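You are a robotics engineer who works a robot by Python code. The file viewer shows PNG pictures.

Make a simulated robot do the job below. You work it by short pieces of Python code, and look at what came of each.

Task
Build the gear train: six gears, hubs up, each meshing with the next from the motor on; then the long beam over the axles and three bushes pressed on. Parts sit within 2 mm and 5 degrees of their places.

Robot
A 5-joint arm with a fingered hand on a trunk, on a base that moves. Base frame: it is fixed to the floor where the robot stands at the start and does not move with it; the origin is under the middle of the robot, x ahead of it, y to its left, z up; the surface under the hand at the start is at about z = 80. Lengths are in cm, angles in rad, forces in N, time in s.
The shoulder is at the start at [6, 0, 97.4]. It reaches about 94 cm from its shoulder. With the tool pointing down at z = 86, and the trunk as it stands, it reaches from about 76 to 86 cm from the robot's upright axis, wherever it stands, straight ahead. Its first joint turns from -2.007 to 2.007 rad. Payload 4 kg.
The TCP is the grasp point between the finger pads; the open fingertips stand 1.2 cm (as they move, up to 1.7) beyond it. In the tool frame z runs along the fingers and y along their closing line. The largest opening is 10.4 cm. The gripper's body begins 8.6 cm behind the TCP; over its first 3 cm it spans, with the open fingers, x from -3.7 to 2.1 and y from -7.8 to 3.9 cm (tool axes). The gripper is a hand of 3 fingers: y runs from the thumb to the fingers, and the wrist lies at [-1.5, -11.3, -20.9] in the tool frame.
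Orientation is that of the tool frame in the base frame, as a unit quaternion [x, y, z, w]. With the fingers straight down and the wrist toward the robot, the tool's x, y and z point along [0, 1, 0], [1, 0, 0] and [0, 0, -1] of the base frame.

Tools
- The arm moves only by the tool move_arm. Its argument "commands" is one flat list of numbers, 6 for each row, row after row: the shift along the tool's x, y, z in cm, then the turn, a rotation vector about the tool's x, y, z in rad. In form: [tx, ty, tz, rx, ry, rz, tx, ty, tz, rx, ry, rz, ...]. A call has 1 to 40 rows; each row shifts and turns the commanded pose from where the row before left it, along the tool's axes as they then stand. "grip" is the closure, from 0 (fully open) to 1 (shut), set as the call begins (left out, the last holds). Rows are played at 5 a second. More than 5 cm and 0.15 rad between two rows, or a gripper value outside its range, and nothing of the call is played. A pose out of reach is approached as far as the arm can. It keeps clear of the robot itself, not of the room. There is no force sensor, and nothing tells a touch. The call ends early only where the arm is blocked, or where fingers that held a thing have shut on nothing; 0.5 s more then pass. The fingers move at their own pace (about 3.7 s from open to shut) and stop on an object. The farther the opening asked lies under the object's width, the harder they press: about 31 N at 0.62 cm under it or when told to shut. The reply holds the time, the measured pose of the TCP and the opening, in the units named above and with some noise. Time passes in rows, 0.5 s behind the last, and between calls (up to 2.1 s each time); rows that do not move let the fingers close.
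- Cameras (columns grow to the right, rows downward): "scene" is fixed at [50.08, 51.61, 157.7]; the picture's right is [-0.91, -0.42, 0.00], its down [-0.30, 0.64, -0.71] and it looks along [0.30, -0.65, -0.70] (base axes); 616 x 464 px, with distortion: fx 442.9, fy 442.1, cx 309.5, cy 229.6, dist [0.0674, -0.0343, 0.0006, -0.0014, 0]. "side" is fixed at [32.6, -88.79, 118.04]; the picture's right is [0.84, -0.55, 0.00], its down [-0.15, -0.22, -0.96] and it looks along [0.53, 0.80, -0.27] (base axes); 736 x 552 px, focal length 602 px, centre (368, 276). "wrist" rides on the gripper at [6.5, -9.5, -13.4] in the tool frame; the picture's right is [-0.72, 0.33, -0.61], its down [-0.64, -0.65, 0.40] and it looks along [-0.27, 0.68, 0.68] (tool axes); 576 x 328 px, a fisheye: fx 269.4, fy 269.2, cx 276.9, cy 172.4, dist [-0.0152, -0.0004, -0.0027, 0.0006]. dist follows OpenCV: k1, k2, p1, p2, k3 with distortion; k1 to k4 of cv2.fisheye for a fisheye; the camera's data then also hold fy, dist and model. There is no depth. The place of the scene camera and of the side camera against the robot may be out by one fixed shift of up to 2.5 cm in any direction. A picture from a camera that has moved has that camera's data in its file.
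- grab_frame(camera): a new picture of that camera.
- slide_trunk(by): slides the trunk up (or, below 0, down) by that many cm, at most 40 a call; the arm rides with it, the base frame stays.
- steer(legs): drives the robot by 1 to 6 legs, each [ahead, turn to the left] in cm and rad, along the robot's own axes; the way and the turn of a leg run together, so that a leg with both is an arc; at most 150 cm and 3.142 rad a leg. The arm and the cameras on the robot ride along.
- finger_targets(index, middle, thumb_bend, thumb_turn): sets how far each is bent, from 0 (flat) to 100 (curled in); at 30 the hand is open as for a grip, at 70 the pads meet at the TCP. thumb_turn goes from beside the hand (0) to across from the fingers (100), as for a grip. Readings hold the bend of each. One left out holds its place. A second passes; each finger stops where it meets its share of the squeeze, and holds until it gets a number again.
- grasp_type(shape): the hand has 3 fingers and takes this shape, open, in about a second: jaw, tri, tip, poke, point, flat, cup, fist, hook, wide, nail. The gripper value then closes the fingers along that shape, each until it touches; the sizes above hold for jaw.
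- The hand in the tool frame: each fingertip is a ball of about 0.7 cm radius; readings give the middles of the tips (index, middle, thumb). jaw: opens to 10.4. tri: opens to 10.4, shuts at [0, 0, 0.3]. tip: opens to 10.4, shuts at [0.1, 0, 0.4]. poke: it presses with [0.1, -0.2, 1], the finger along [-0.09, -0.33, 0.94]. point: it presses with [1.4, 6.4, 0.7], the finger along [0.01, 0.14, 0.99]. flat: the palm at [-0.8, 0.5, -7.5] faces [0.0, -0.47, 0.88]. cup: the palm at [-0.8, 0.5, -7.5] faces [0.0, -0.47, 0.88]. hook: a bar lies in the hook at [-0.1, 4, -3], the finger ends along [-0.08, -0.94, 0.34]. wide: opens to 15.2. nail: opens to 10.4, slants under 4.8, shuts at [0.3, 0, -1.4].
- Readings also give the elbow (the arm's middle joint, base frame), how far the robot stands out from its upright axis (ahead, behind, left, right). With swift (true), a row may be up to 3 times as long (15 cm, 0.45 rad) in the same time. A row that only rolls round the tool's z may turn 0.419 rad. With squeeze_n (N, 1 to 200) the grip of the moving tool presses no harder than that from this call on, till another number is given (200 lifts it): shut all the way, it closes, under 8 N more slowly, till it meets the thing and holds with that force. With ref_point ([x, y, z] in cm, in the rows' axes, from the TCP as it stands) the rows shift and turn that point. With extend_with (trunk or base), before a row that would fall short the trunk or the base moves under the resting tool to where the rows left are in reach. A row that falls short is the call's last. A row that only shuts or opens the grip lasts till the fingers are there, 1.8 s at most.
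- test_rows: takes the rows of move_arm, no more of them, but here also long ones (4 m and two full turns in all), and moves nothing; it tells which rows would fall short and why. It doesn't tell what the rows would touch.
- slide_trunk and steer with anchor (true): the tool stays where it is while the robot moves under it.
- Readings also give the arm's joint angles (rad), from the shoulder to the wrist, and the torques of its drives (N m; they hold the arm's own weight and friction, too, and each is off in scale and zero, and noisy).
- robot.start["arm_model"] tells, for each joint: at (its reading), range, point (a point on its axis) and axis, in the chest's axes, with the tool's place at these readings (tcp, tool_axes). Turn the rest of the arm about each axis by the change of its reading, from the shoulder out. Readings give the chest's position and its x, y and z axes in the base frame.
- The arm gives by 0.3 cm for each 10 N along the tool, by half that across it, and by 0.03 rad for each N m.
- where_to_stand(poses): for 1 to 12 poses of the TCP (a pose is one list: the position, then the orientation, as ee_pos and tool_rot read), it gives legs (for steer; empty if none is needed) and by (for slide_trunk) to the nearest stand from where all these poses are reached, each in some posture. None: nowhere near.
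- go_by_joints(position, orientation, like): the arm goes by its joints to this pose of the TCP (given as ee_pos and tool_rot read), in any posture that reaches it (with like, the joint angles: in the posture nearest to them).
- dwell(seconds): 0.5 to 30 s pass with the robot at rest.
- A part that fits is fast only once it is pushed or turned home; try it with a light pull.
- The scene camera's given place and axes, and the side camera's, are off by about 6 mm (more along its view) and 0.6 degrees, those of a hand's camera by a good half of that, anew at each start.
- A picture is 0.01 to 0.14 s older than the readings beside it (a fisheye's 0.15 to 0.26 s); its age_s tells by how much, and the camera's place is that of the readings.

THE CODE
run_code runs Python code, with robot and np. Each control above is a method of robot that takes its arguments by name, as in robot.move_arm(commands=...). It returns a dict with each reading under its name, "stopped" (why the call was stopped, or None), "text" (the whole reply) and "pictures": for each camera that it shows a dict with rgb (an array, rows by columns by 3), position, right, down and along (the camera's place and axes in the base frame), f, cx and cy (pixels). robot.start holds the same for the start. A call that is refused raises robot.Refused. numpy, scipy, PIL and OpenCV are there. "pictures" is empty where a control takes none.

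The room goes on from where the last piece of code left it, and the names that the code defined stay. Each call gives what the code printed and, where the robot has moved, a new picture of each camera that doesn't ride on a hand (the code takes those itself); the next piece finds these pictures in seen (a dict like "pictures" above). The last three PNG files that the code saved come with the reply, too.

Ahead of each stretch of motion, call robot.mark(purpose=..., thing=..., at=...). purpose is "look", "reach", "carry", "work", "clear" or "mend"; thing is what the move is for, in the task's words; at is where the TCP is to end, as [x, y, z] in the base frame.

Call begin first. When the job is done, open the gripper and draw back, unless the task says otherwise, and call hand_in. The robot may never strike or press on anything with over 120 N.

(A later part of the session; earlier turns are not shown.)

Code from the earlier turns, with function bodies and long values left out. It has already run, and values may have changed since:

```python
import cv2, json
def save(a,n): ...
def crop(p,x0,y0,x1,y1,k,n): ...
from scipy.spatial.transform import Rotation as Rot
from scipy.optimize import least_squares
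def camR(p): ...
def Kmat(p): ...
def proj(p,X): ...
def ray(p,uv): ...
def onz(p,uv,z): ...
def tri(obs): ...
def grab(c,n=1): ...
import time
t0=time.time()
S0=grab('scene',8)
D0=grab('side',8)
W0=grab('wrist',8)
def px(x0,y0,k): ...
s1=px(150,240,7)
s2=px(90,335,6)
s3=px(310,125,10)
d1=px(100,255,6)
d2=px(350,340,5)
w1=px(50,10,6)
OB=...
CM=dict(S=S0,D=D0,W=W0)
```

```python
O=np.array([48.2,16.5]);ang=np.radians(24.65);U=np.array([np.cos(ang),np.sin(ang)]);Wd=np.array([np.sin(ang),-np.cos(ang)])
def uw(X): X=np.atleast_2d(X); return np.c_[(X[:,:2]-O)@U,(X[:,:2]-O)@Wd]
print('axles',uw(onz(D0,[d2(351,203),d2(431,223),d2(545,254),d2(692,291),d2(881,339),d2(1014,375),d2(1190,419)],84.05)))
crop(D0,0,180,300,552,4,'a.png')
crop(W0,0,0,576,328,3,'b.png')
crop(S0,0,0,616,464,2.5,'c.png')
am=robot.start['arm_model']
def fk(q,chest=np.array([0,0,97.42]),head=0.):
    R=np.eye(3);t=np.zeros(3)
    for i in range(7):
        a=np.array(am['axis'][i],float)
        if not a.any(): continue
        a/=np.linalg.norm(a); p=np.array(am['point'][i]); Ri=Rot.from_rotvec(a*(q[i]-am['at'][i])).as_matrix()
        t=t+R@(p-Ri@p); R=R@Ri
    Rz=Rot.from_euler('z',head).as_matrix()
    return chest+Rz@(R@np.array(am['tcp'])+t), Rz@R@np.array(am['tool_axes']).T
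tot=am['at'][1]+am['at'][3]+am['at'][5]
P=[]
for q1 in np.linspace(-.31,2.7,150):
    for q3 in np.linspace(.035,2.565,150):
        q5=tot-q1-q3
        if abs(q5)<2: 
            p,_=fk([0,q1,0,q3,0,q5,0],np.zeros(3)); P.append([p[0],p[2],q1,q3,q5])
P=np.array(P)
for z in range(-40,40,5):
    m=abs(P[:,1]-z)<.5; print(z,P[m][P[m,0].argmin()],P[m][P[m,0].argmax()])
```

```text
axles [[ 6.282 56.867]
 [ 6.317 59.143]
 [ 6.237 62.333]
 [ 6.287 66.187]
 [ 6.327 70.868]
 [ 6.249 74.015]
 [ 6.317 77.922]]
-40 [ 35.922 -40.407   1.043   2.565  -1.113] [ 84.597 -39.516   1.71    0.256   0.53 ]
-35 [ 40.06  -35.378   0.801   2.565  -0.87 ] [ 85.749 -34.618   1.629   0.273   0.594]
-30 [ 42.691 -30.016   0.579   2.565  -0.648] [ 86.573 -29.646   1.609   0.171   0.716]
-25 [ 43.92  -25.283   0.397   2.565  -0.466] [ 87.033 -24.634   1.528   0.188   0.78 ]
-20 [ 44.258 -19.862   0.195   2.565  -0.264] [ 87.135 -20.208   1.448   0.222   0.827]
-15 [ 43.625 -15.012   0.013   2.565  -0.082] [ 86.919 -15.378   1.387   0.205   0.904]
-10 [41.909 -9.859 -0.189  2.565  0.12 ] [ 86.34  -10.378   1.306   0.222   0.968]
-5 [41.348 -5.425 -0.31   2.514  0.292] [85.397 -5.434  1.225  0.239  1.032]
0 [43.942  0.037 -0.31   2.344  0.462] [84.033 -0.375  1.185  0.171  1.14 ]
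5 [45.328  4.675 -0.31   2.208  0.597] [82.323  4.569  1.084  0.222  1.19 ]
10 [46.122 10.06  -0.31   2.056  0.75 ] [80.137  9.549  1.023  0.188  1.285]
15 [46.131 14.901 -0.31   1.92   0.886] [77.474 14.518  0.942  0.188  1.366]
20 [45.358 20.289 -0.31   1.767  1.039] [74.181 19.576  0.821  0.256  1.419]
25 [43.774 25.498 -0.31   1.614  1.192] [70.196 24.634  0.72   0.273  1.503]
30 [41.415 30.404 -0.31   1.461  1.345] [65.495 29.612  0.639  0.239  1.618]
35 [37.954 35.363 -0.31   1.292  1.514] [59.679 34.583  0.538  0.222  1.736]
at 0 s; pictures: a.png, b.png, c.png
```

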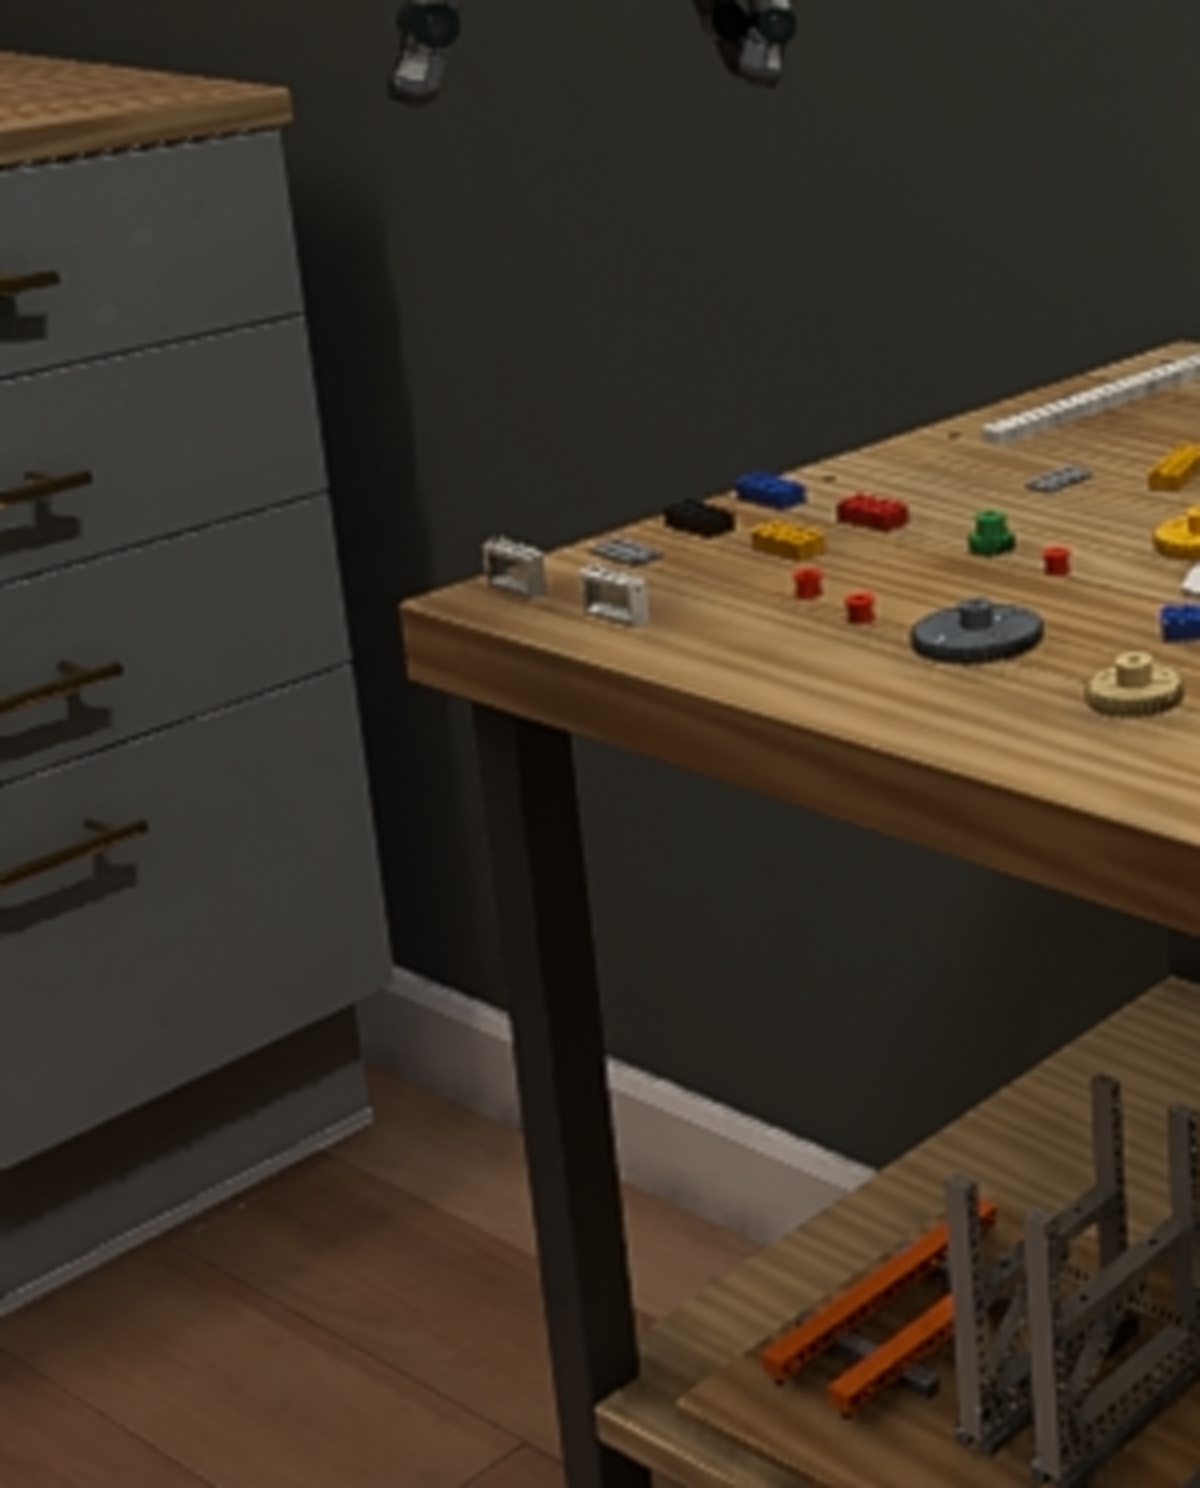

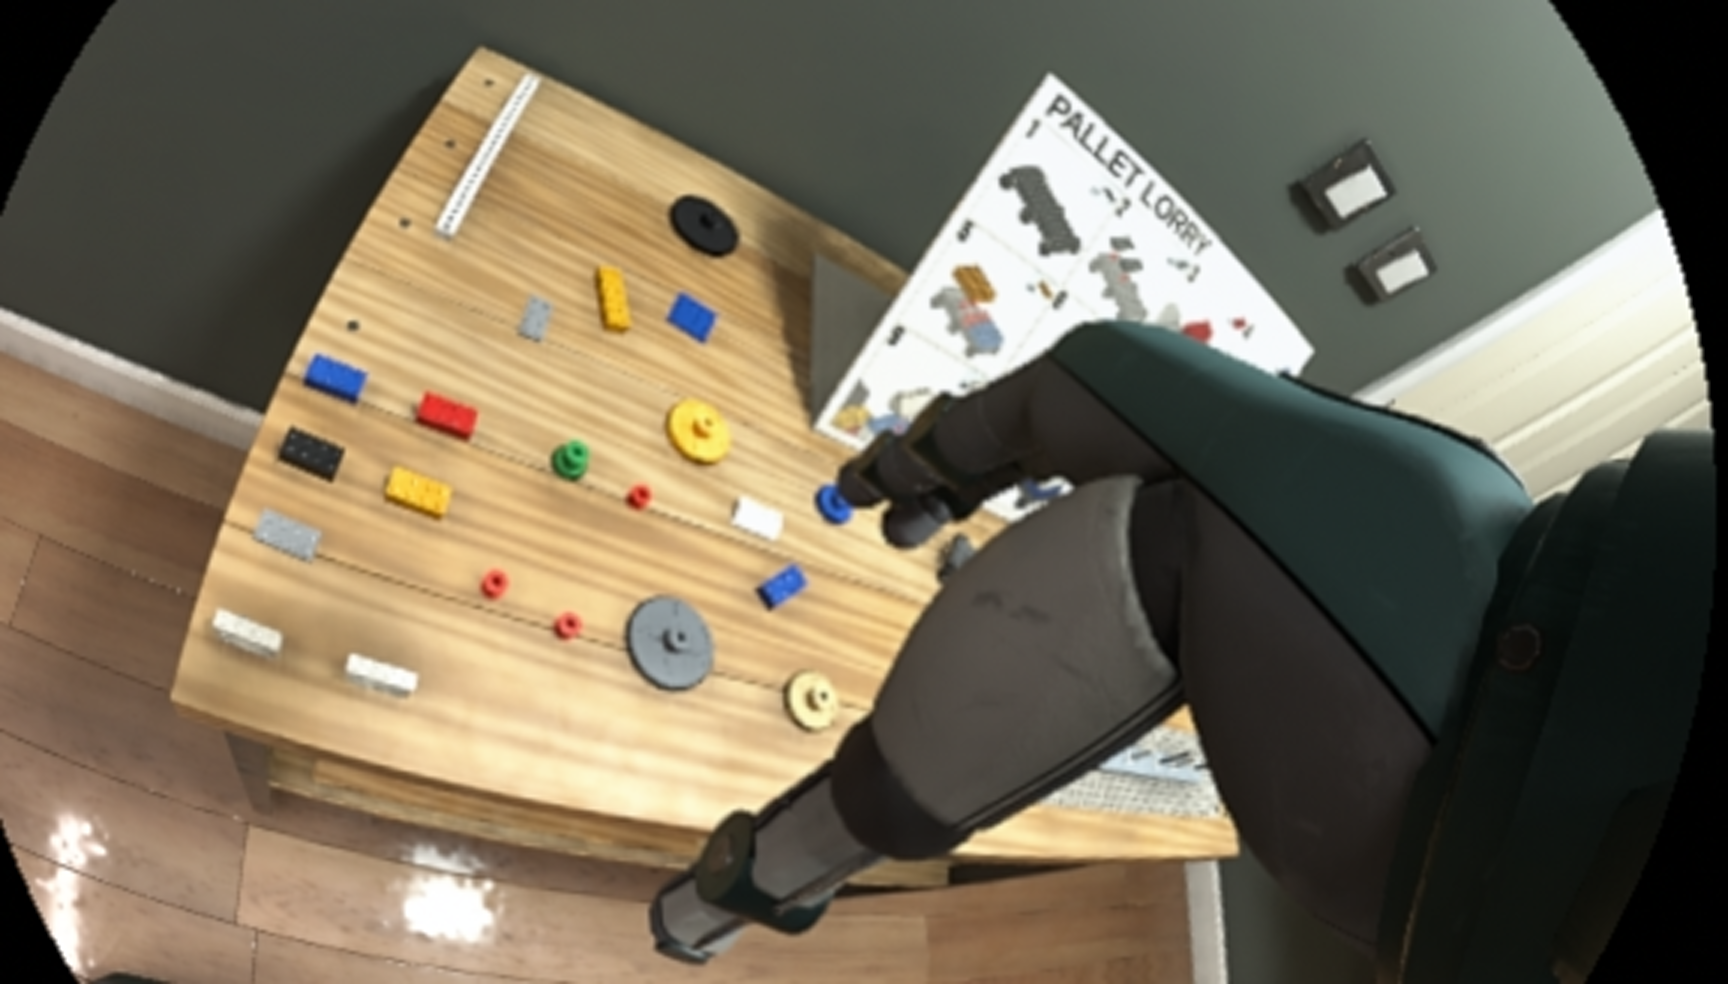

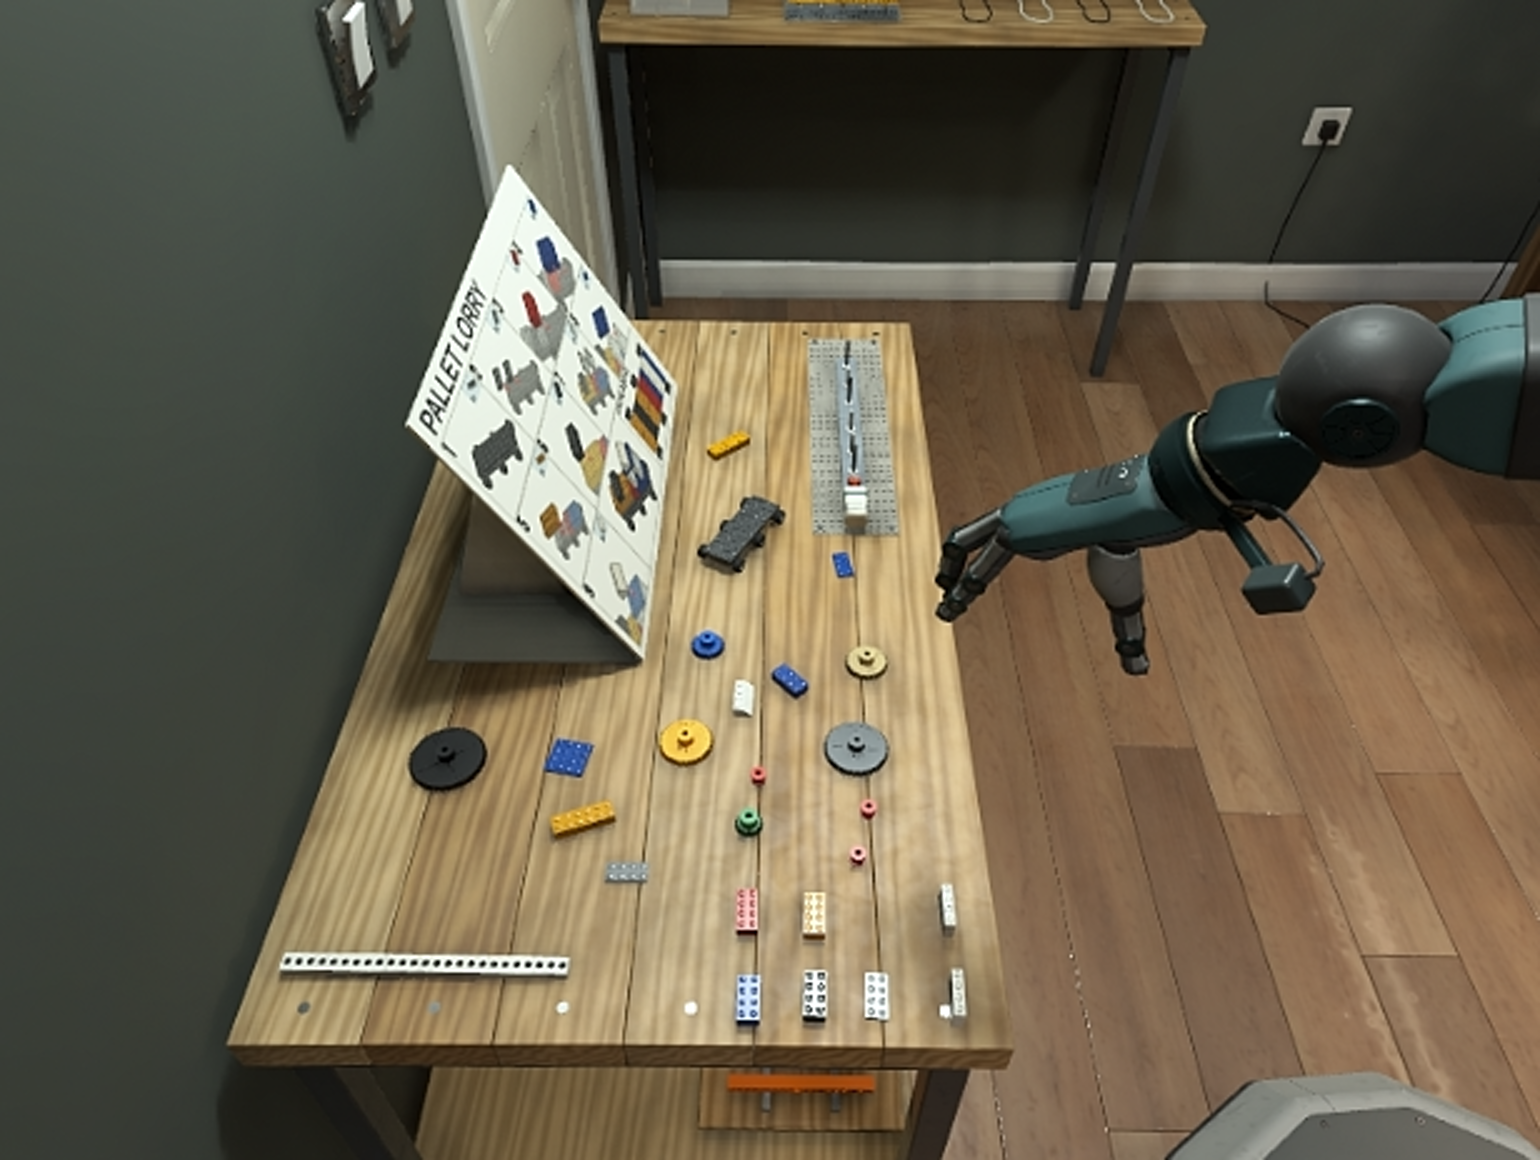

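```python
d3=px(0,180,4); w3=px(0,0,3); s4=px(0,0,2.5)
print('cab',uw(onz(D0,[d3(0,1318),d3(372,1122)],1.8)))
print('wall',uw(onz(D0,[d3(372,1065),d3(510,1130),d3(640,1192),d3(770,1243)],1.8)))
print('wallW',uw(onz(W0,[w3(0,347),w3(120,398),w3(245,447)],0)))
print('base',onz(S0,[s4(1166,1158),s4(1252,1078),s4(1385,1074),s4(1538,1143)],22))
print('rightwall',uw(onz(S0,[s4(700,298),s4(1400,301),s4(1098,376)],1.8)))
print('board',[uw(tri([(S0,a),(D0,b)])[0]).tolist()+[tri([(S0,a),(D0,b)])[0][2]] for a,b in [(s4(405,425),(398,163)),(s4(510,166),(636,174)),(s4(642,660),(356,316)),(s4(676,385),(598,366))]])
crop(D0,60,100,220,220,9,'a.png')
crop(S0,365,170,535,280,9,'b.png')
crop(W0,200,100,430,328,6,'c.png')
```

```text
cab [[ 15.34  -87.538]
 [ 46.302 -87.496]]
wall [[ 51.868 -95.681]
 [ 51.796 -76.423]
 [ 51.662 -59.746]
 [ 52.526 -45.498]]
wallW [[ 54.401 -67.178]
 [ 54.39  -40.053]
 [ 54.422 -15.854]]
base [[ 28.841  -6.979  22.   ]
 [ 21.372 -20.136  22.   ]
 [  7.44  -27.376  22.   ]
 [ -8.422 -26.658  22.   ]]
rightwall [[  37.664  231.909]
 [-145.683  229.596]
 [ -61.074  196.039]]
board [[[43.01399278149386, 33.05452027755871], np.float64(108.56310940497228)], [[42.748414206196244, 74.79353874468792], np.float64(108.74899962494887)], [[28.098663635345037, 33.387311519647724], np.float64(82.44740153137005)], [[28.02482351107876, 75.08625872887136], np.float64(82.69848941680944)]]
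at 0 s; pictures: a.png, b.png, c.png
```

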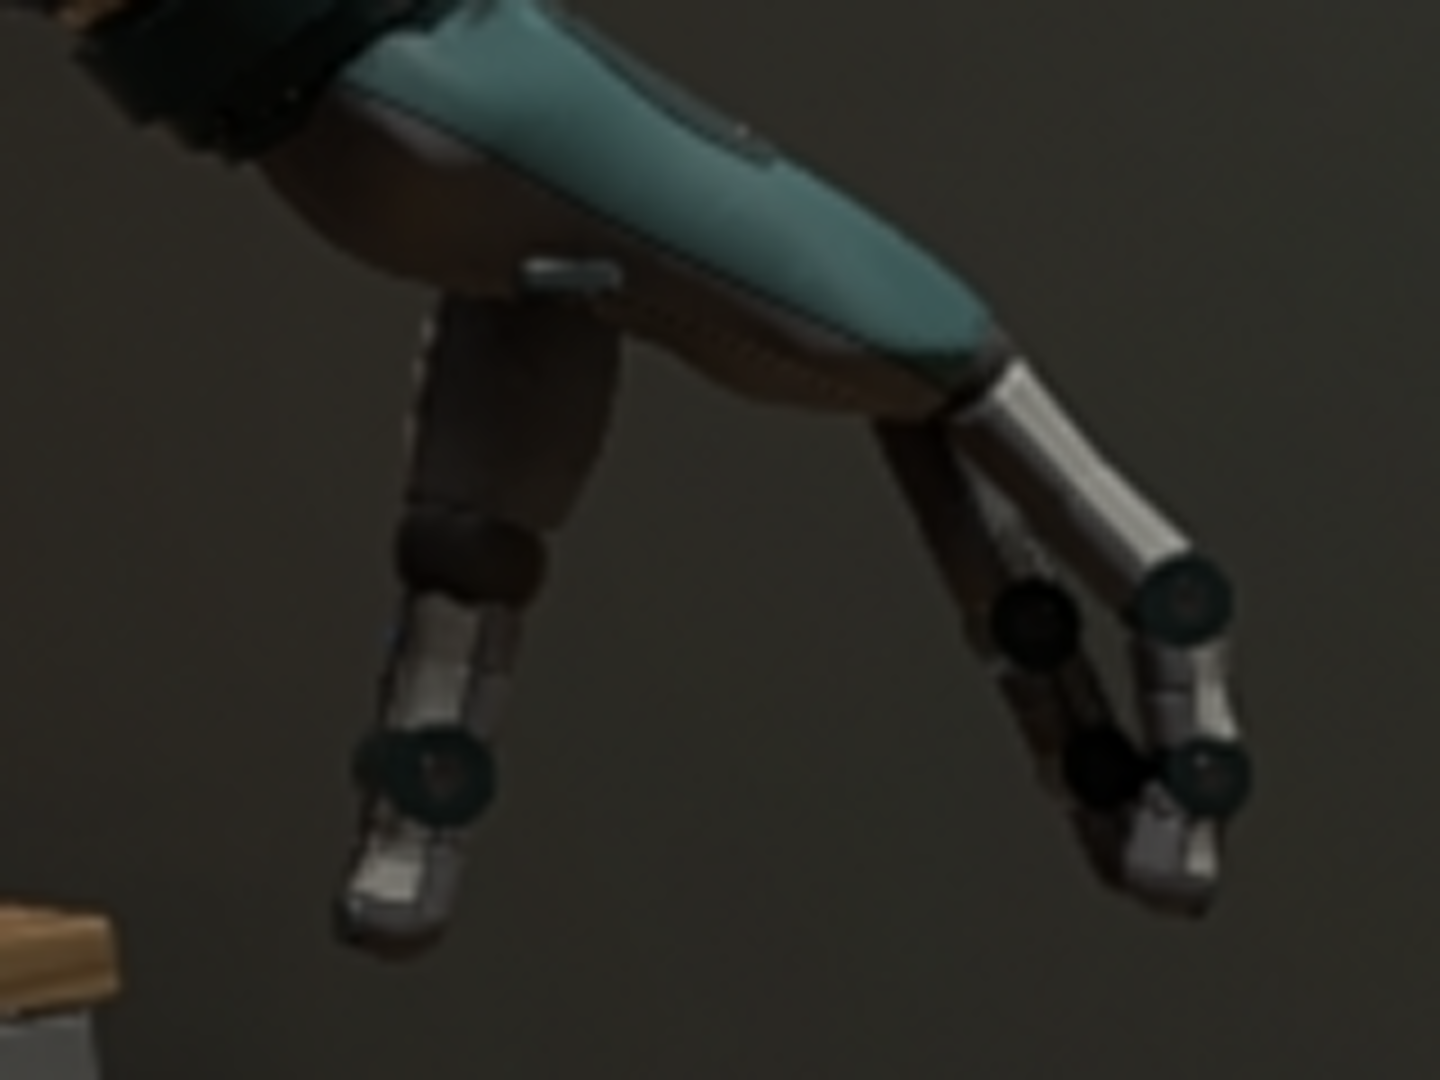

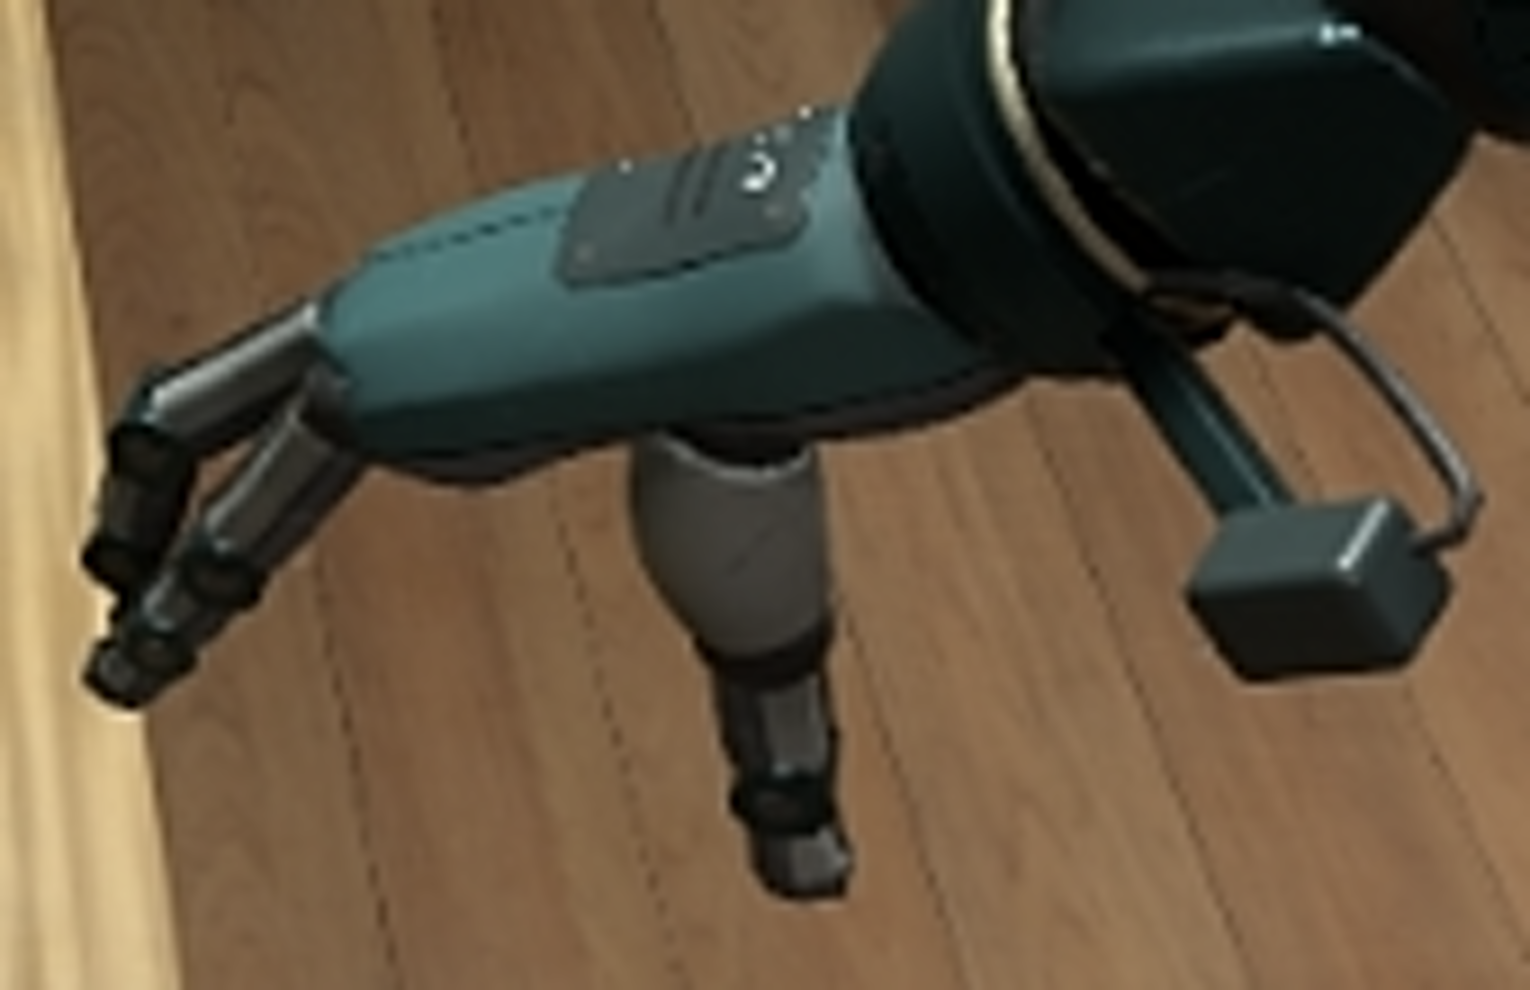

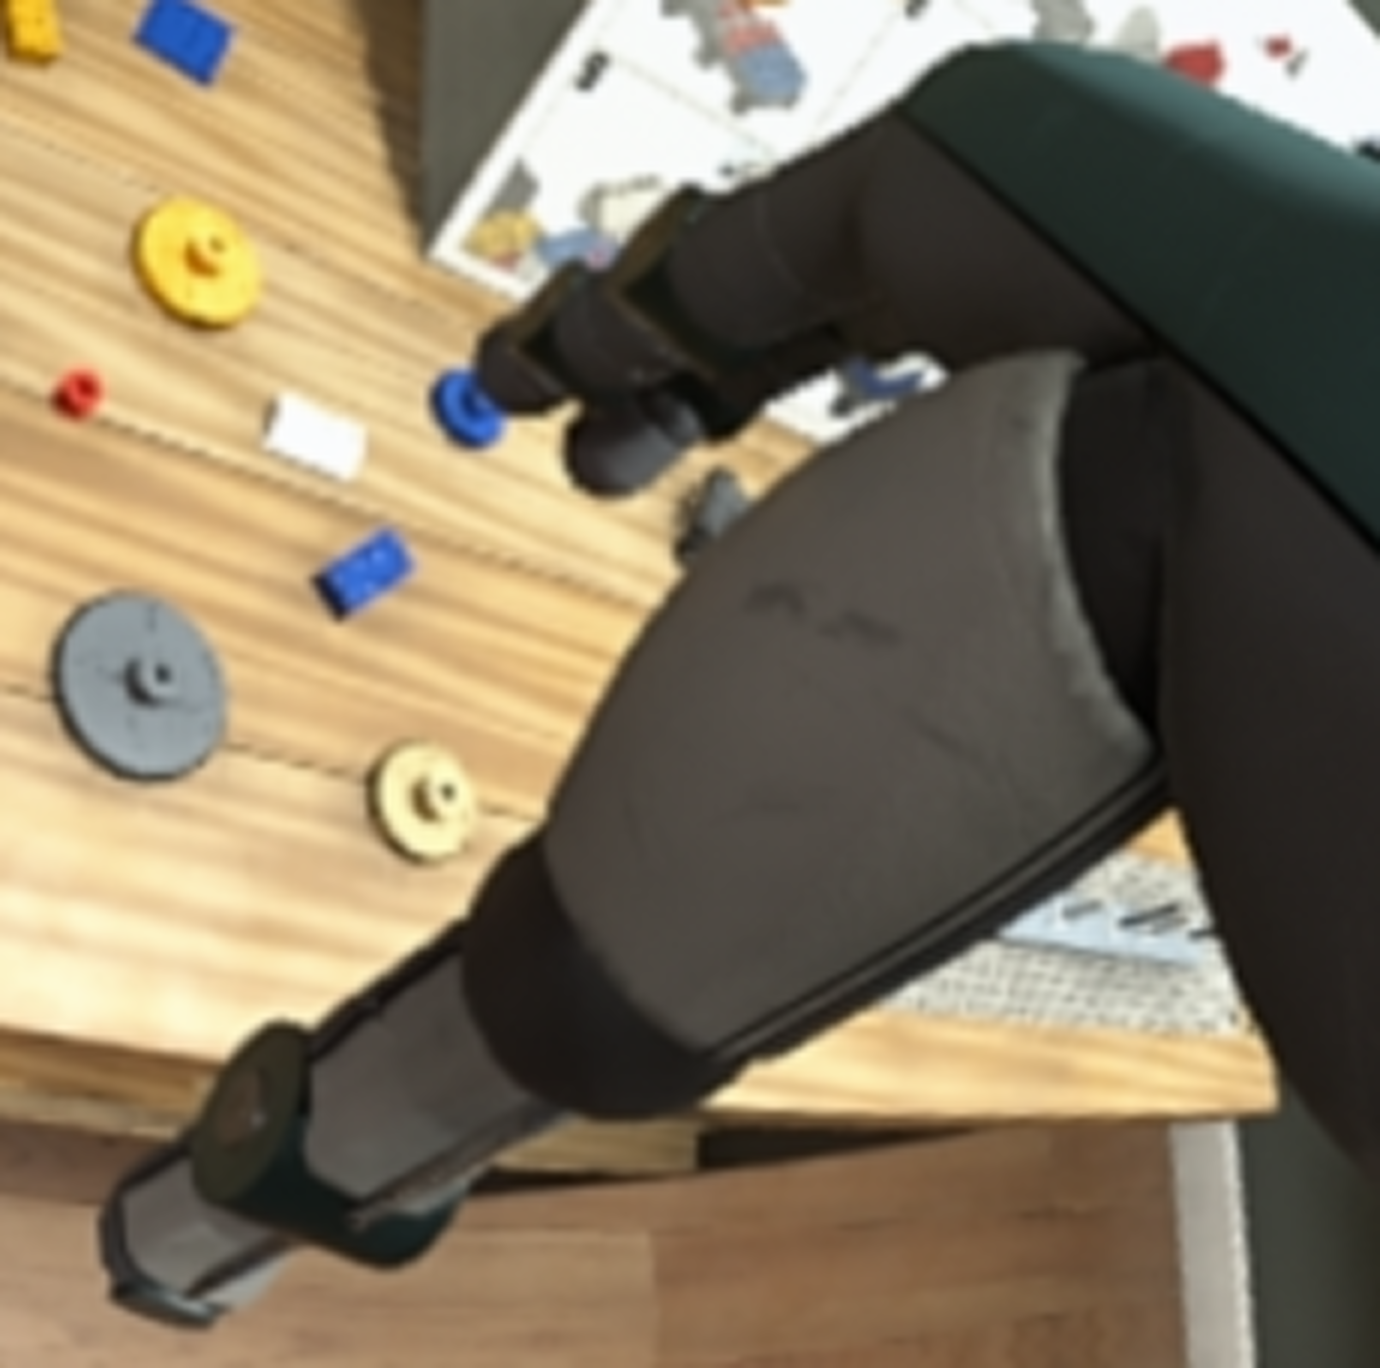

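```python
d4=px(60,100,9); s5=px(365,170,9); w4=px(200,100,6)
Rt0=np.array(am['tool_axes']).T; u_,_,v_=np.linalg.svd(Rt0); Rt0=u_@v_
pt0=np.array(am['tcp'])+np.array([0,0,97.42])
MR=Rt0.T@camR(W0); Mt=Rt0.T@(W0['position']-pt0); print(MR.T,Mt)
tips=np.array(robot.start['fingertips'])@Rt0.T+pt0
TO=[dict(S=s5(130,665),D=d4(1128,845),W=w4(518,368)),dict(D=d4(1168,860),W=w4(612,448)),dict(S=s5(800,850),D=d4(400,893),W=w4(172,1250))]
for t,o in zip(tips,TO): print({c:(proj(CM[c],t)[0]-o[c]).round(1) for c in o})
OB['cFR']=dict(S=s3(540,42),D=np.array([692.,510]),W=w4(1278,1074))
OB['bTL']=dict(S=s4(405,425),D=np.array([398,162.5]),W=w3(1050,73))
OB['bTR']=dict(S=s4(510,166),D=np.array([636,174.]),W=w3(1315,351))
def adj(p,x):
    q=dict(p); R=Rot.from_rotvec(x[3:6]).as_matrix()@camR(p); q['position']=p['position']+x[:3]; q['right'],q['down'],q['along']=R.T; return q
names=list(OB); X0=np.array([tri([(CM[c],uv) for c,uv in OB[n].items()])[0] for n in names])
HZ=dict(blue=1.8,tan=1.8,black=1.8,yellow=1.8,grey=1.8,green=1.8,b1=1,b2=1,b3=1,n1=0,n2=0,n3=0,n4=0,cFL=0,cBL=0,cFR=0,h0=.6,h24=.6)
def res(x):
    C=dict(S=adj(S0,x[0:6]),D=adj(D0,x[6:12]),W=adj(W0,x[12:18])); z0=x[18]; sh=x[19:22]; X=x[22:].reshape(-1,3); r=[]
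    for n,P in zip(names,X):
        for c,uv in OB[n].items(): r+=list((proj(C[c],P)[0]-uv)/(.25 if n[0] not in 'c' and n[:2]!='bT' else .7))
        if n in HZ: r.append((P[2]-z0-HZ[n])/.1)
    for t,o in zip(tips,TO):
        for c in o: r+=list((proj(C[c],t)[0]-o[c])/1.)
    r+=list((x[0:3]-sh)/.5)+list((x[6:9]-sh)/.5)+list(x[3:6]/.008)+list(x[9:12]/.008)+list(x[12:15]/.25)+list(x[15:18]/.005)+list(sh/1.5)
    return np.array(r)
sol=least_squares(res,np.r_[np.zeros(18),80,0,0,0,X0.ravel()],loss='soft_l1');x=sol.x
print(sol.cost,x[:18].reshape(3,6),x[18:22])
LM=dict(zip(names,x[22:].reshape(-1,3)));xS,xD=x[:6],x[6:12]
for n in names: print(n,LM[n],uw(LM[n]))
```

```text
[[-0.719  0.326 -0.614]
 [-0.641 -0.653  0.404]
 [-0.269  0.684  0.678]] [  6.626  -9.524 -13.384]
{'S': array([-2.4,  9.4]), 'D': array([ 9.4, 11. ]), 'W': array([3.1, 3.7])}
{'D': array([ 8.8, 11. ]), 'W': array([1.9, 3.6])}
{'S': array([-3.3,  8.9]), 'D': array([ 9.6, 11.8]), 'W': array([ 6.7, -1.8])}
21.964297686088145 [[ 0.378  0.122 -1.89   0.002  0.005 -0.   ]
 [ 1.023 -0.031 -1.809  0.001 -0.002 -0.002]
 [ 0.284 -0.394 -0.224 -0.001  0.003 -0.004]] [79.998  0.645  0.043 -1.785]
blue [83.737 -6.155 81.83 ] [[22.85  35.412]]
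tan [ 70.026 -10.39   81.776] [[ 8.622 33.543]]
black [97.338 13.76  81.741] [[43.517 22.985]]
yellow [80.467  4.152 81.764] [[24.176 24.681]]
grey [67.351 -1.309 81.746] [[ 9.978 24.173]]
green [72.252  9.013 81.761] [[18.737 16.836]]
b1 [73.518  4.703 81.023] [[18.091 21.281]]
b2 [64.273  3.761 81.043] [[ 9.296 18.282]]
b3 [63.491  7.991 81.037] [[10.348 14.111]]
n3 [77.686 27.204 80.024] [[31.264  2.569]]
n4 [69.681 23.558 80.02 ] [[22.467  2.545]]
n2 [85.712 30.844 79.995] [[40.077  2.608]]
n1 [93.798 34.473 79.995] [[48.939  2.682]]
cFL [48.699 16.713 79.955] [[0.542 0.014]]
cBL [96.653 38.499 80.042] [[53.213  0.214]]
h0 [79.158 24.863 80.617] [[31.625  5.31 ]]
h24 [96.761 32.5   80.577] [[50.809  5.711]]
pl1 [ 74.281 -28.159  80.405] [[ 5.078 51.467]]
pl3 [ 88.219 -58.685  80.446] [[ 5.014 85.024]]
pl4 [ 94.763 -55.722  80.492] [[12.198 85.061]]
a6t [ 88.704 -51.021  84.995] [[ 8.652 78.261]]
a4t [ 85.725 -44.454  84.989] [[ 8.683 71.05 ]]
a1t [ 80.793 -33.513  84.979] [[ 8.763 59.049]]
a6b [ 88.704 -51.057  81.668] [[ 8.637 78.294]]
a4b [ 85.753 -44.482  81.649] [[ 8.697 71.087]]
a1b [ 80.777 -33.582  81.633] [[ 8.721 59.105]]
cFR [ 85.9   -65.009  80.014] [[ 0.269 89.805]]
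bTL [101.807   4.091 106.523] [[43.547 33.637]]
bTR [118.761 -34.061 106.723] [[43.043 75.382]]
at 0 s; pictures: none, as the robot has not moved
```

```python
def xy(u,w): return O+u*U+w*Wd
def simlegs(b,legs):
    x,y,h=b
    for d,t in legs:
        for i in range(200): x+=d/200*np.cos(h+t/400); y+=d/200*np.sin(h+t/400); h+=t/200
    return np.array([x,y,h])
def shoulder(b): return b[:2]+6*np.array([np.cos(b[2]),np.sin(b[2])])
so=least_squares(lambda v: shoulder(simlegs([0,0,0],[[5,v[0]],[v[1],0]]))-xy(-33.5,27),[-.7,25]).x
legs=[[5,float(so[0])],[float(so[1]),0]]; b=simlegs([0,0,0],legs); print(legs,b,uw(b))
LOG=[]
robot.mark(purpose='reach',thing='first gear (tan)',at=[70.0,-10.4,81.9])
r=robot.steer(legs=legs); print(r['text']); LOG.append(r)
W1=grab('wrist',2); print({k:v for k,v in W1.items() if k not in('rgb','f32')})
crop(W1,0,0,576,328,2,'w.png')
```

```text
[[5, -0.6948456803481545], [25.773000146881433, 0]] [ 24.405 -18.17   -0.695] [[-36.087  21.586]]
t: 3.7
ee_pos: [68.31, -50.91, 104.1]
tool_rot: [0.902, 0.431, 0.001, 0.0]
finger_gap: 10.35
shape: jaw
bend: [30.0, 30.0, 30.0, 97.0]
fingertips: [[0.57, 5.83, 0.29], [-1.12, 5.87, 0.32], [-0.03, -5.93, 0.08]]
joint angles: [-0.009, -0.035, 0.0, 1.89, 0.0, 0.641, 0.007]
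joint torques: [-0.14, -9.13, -0.06, -7.45, 0.02, -0.82, 0.05]
elbow: [30.72, -23.28, 131.31]
trunk travel left (down, up): [-48.7, 50.3]
robot x, y, heading: [24.46, -17.86, -0.684]
stands out: [62.6, 28.6, 32.6, 32.6]
chest position: [24.45, -17.86, 97.24]
chest axes: [[0.7763, -0.6304, 0.0005], [0.6304, 0.7763, -0.0001], [-0.0003, 0.0004, 1.0]]
{'position': array([ 64.92, -39.81, 117.6 ]), 'right': array([-0.2  , -0.766,  0.611]), 'down': array([-0.909, -0.087, -0.407]), 'along': array([ 0.365, -0.637, -0.679]), 'f': 269.4, 'cx': 276.9, 'cy': 172.4, 'fy': 269.2, 'dist': array([-0.015, -0.   , -0.003,  0.001]), 'model': 'fisheye', 'age_s': 0.218, 'sd': array([0., 0., 0.])}
at 4 s; pictures: scene, side, w.png
```

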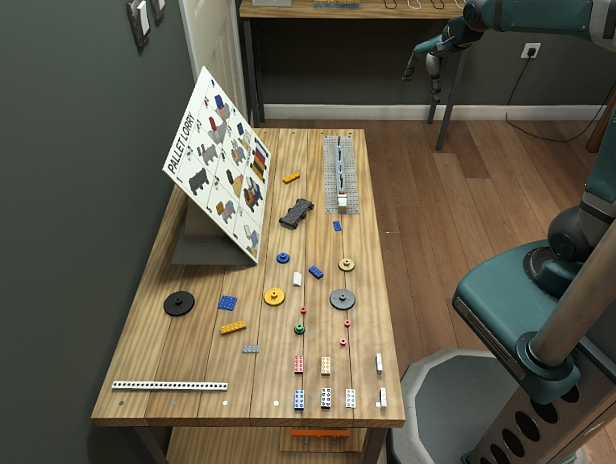

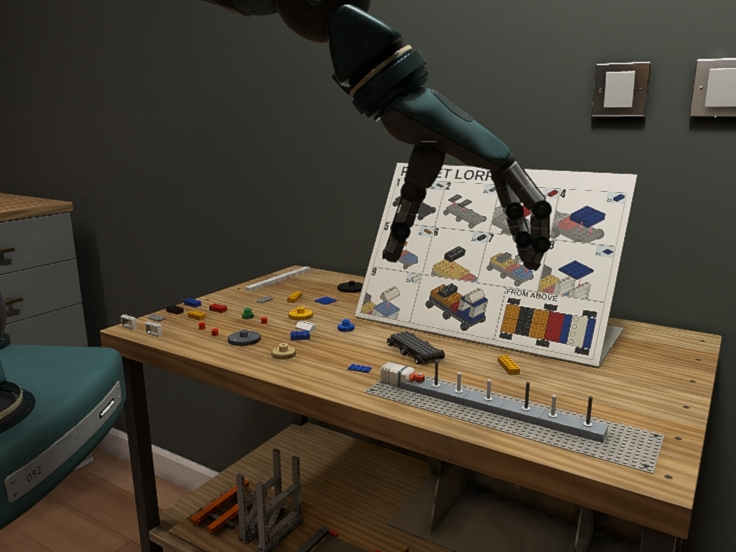

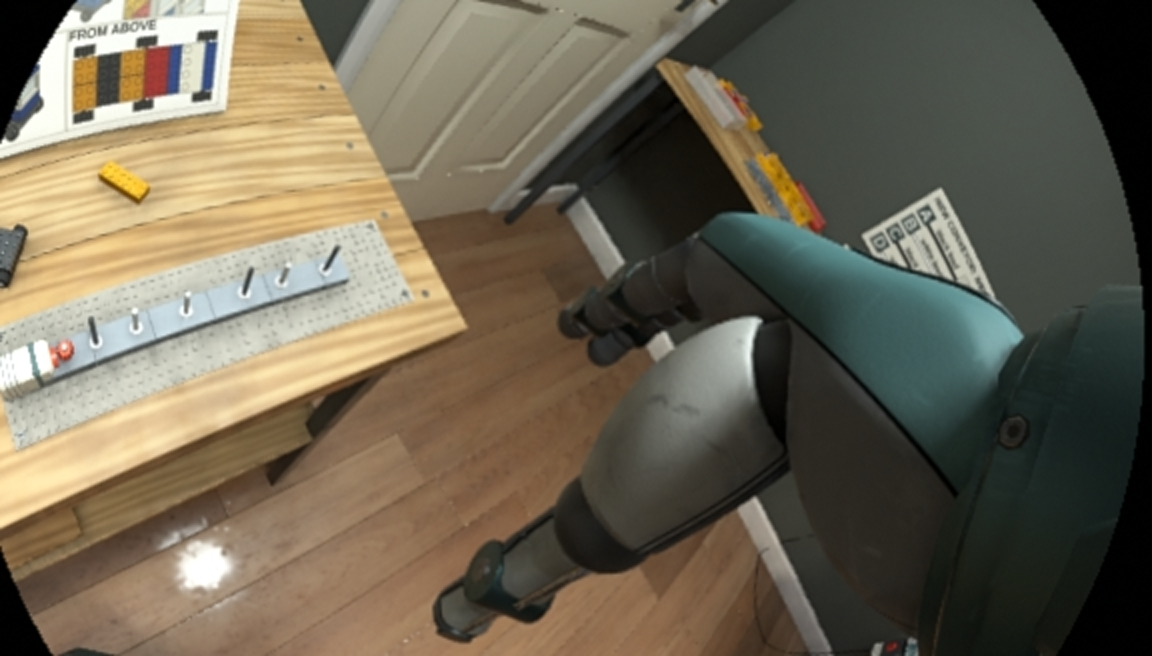

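```python
W1=grab('wrist',6); D1=grab('side',3); S1=grab('scene',3)
for p in (W0,W1): print([p[k].round(5).tolist() for k in ('position','right','down','along')])
crop(W1,0,95,240,235,8,'a.png')
crop(D1,370,170,570,280,8,'b.png')
crop(W1,200,110,360,328,6,'c.png')
```

```text
[[45.44, 8.45, 117.58], [0.3277, -0.7206, 0.6111], [-0.6513, -0.6408, -0.4064], [0.6844, -0.2649, -0.6793]]
[[64.92, -39.81, 117.6], [-0.2002, -0.7659, 0.611], [-0.9092, -0.0874, -0.4073], [0.3653, -0.637, -0.6789]]
at 4 s; pictures: a.png, b.png, c.png
```

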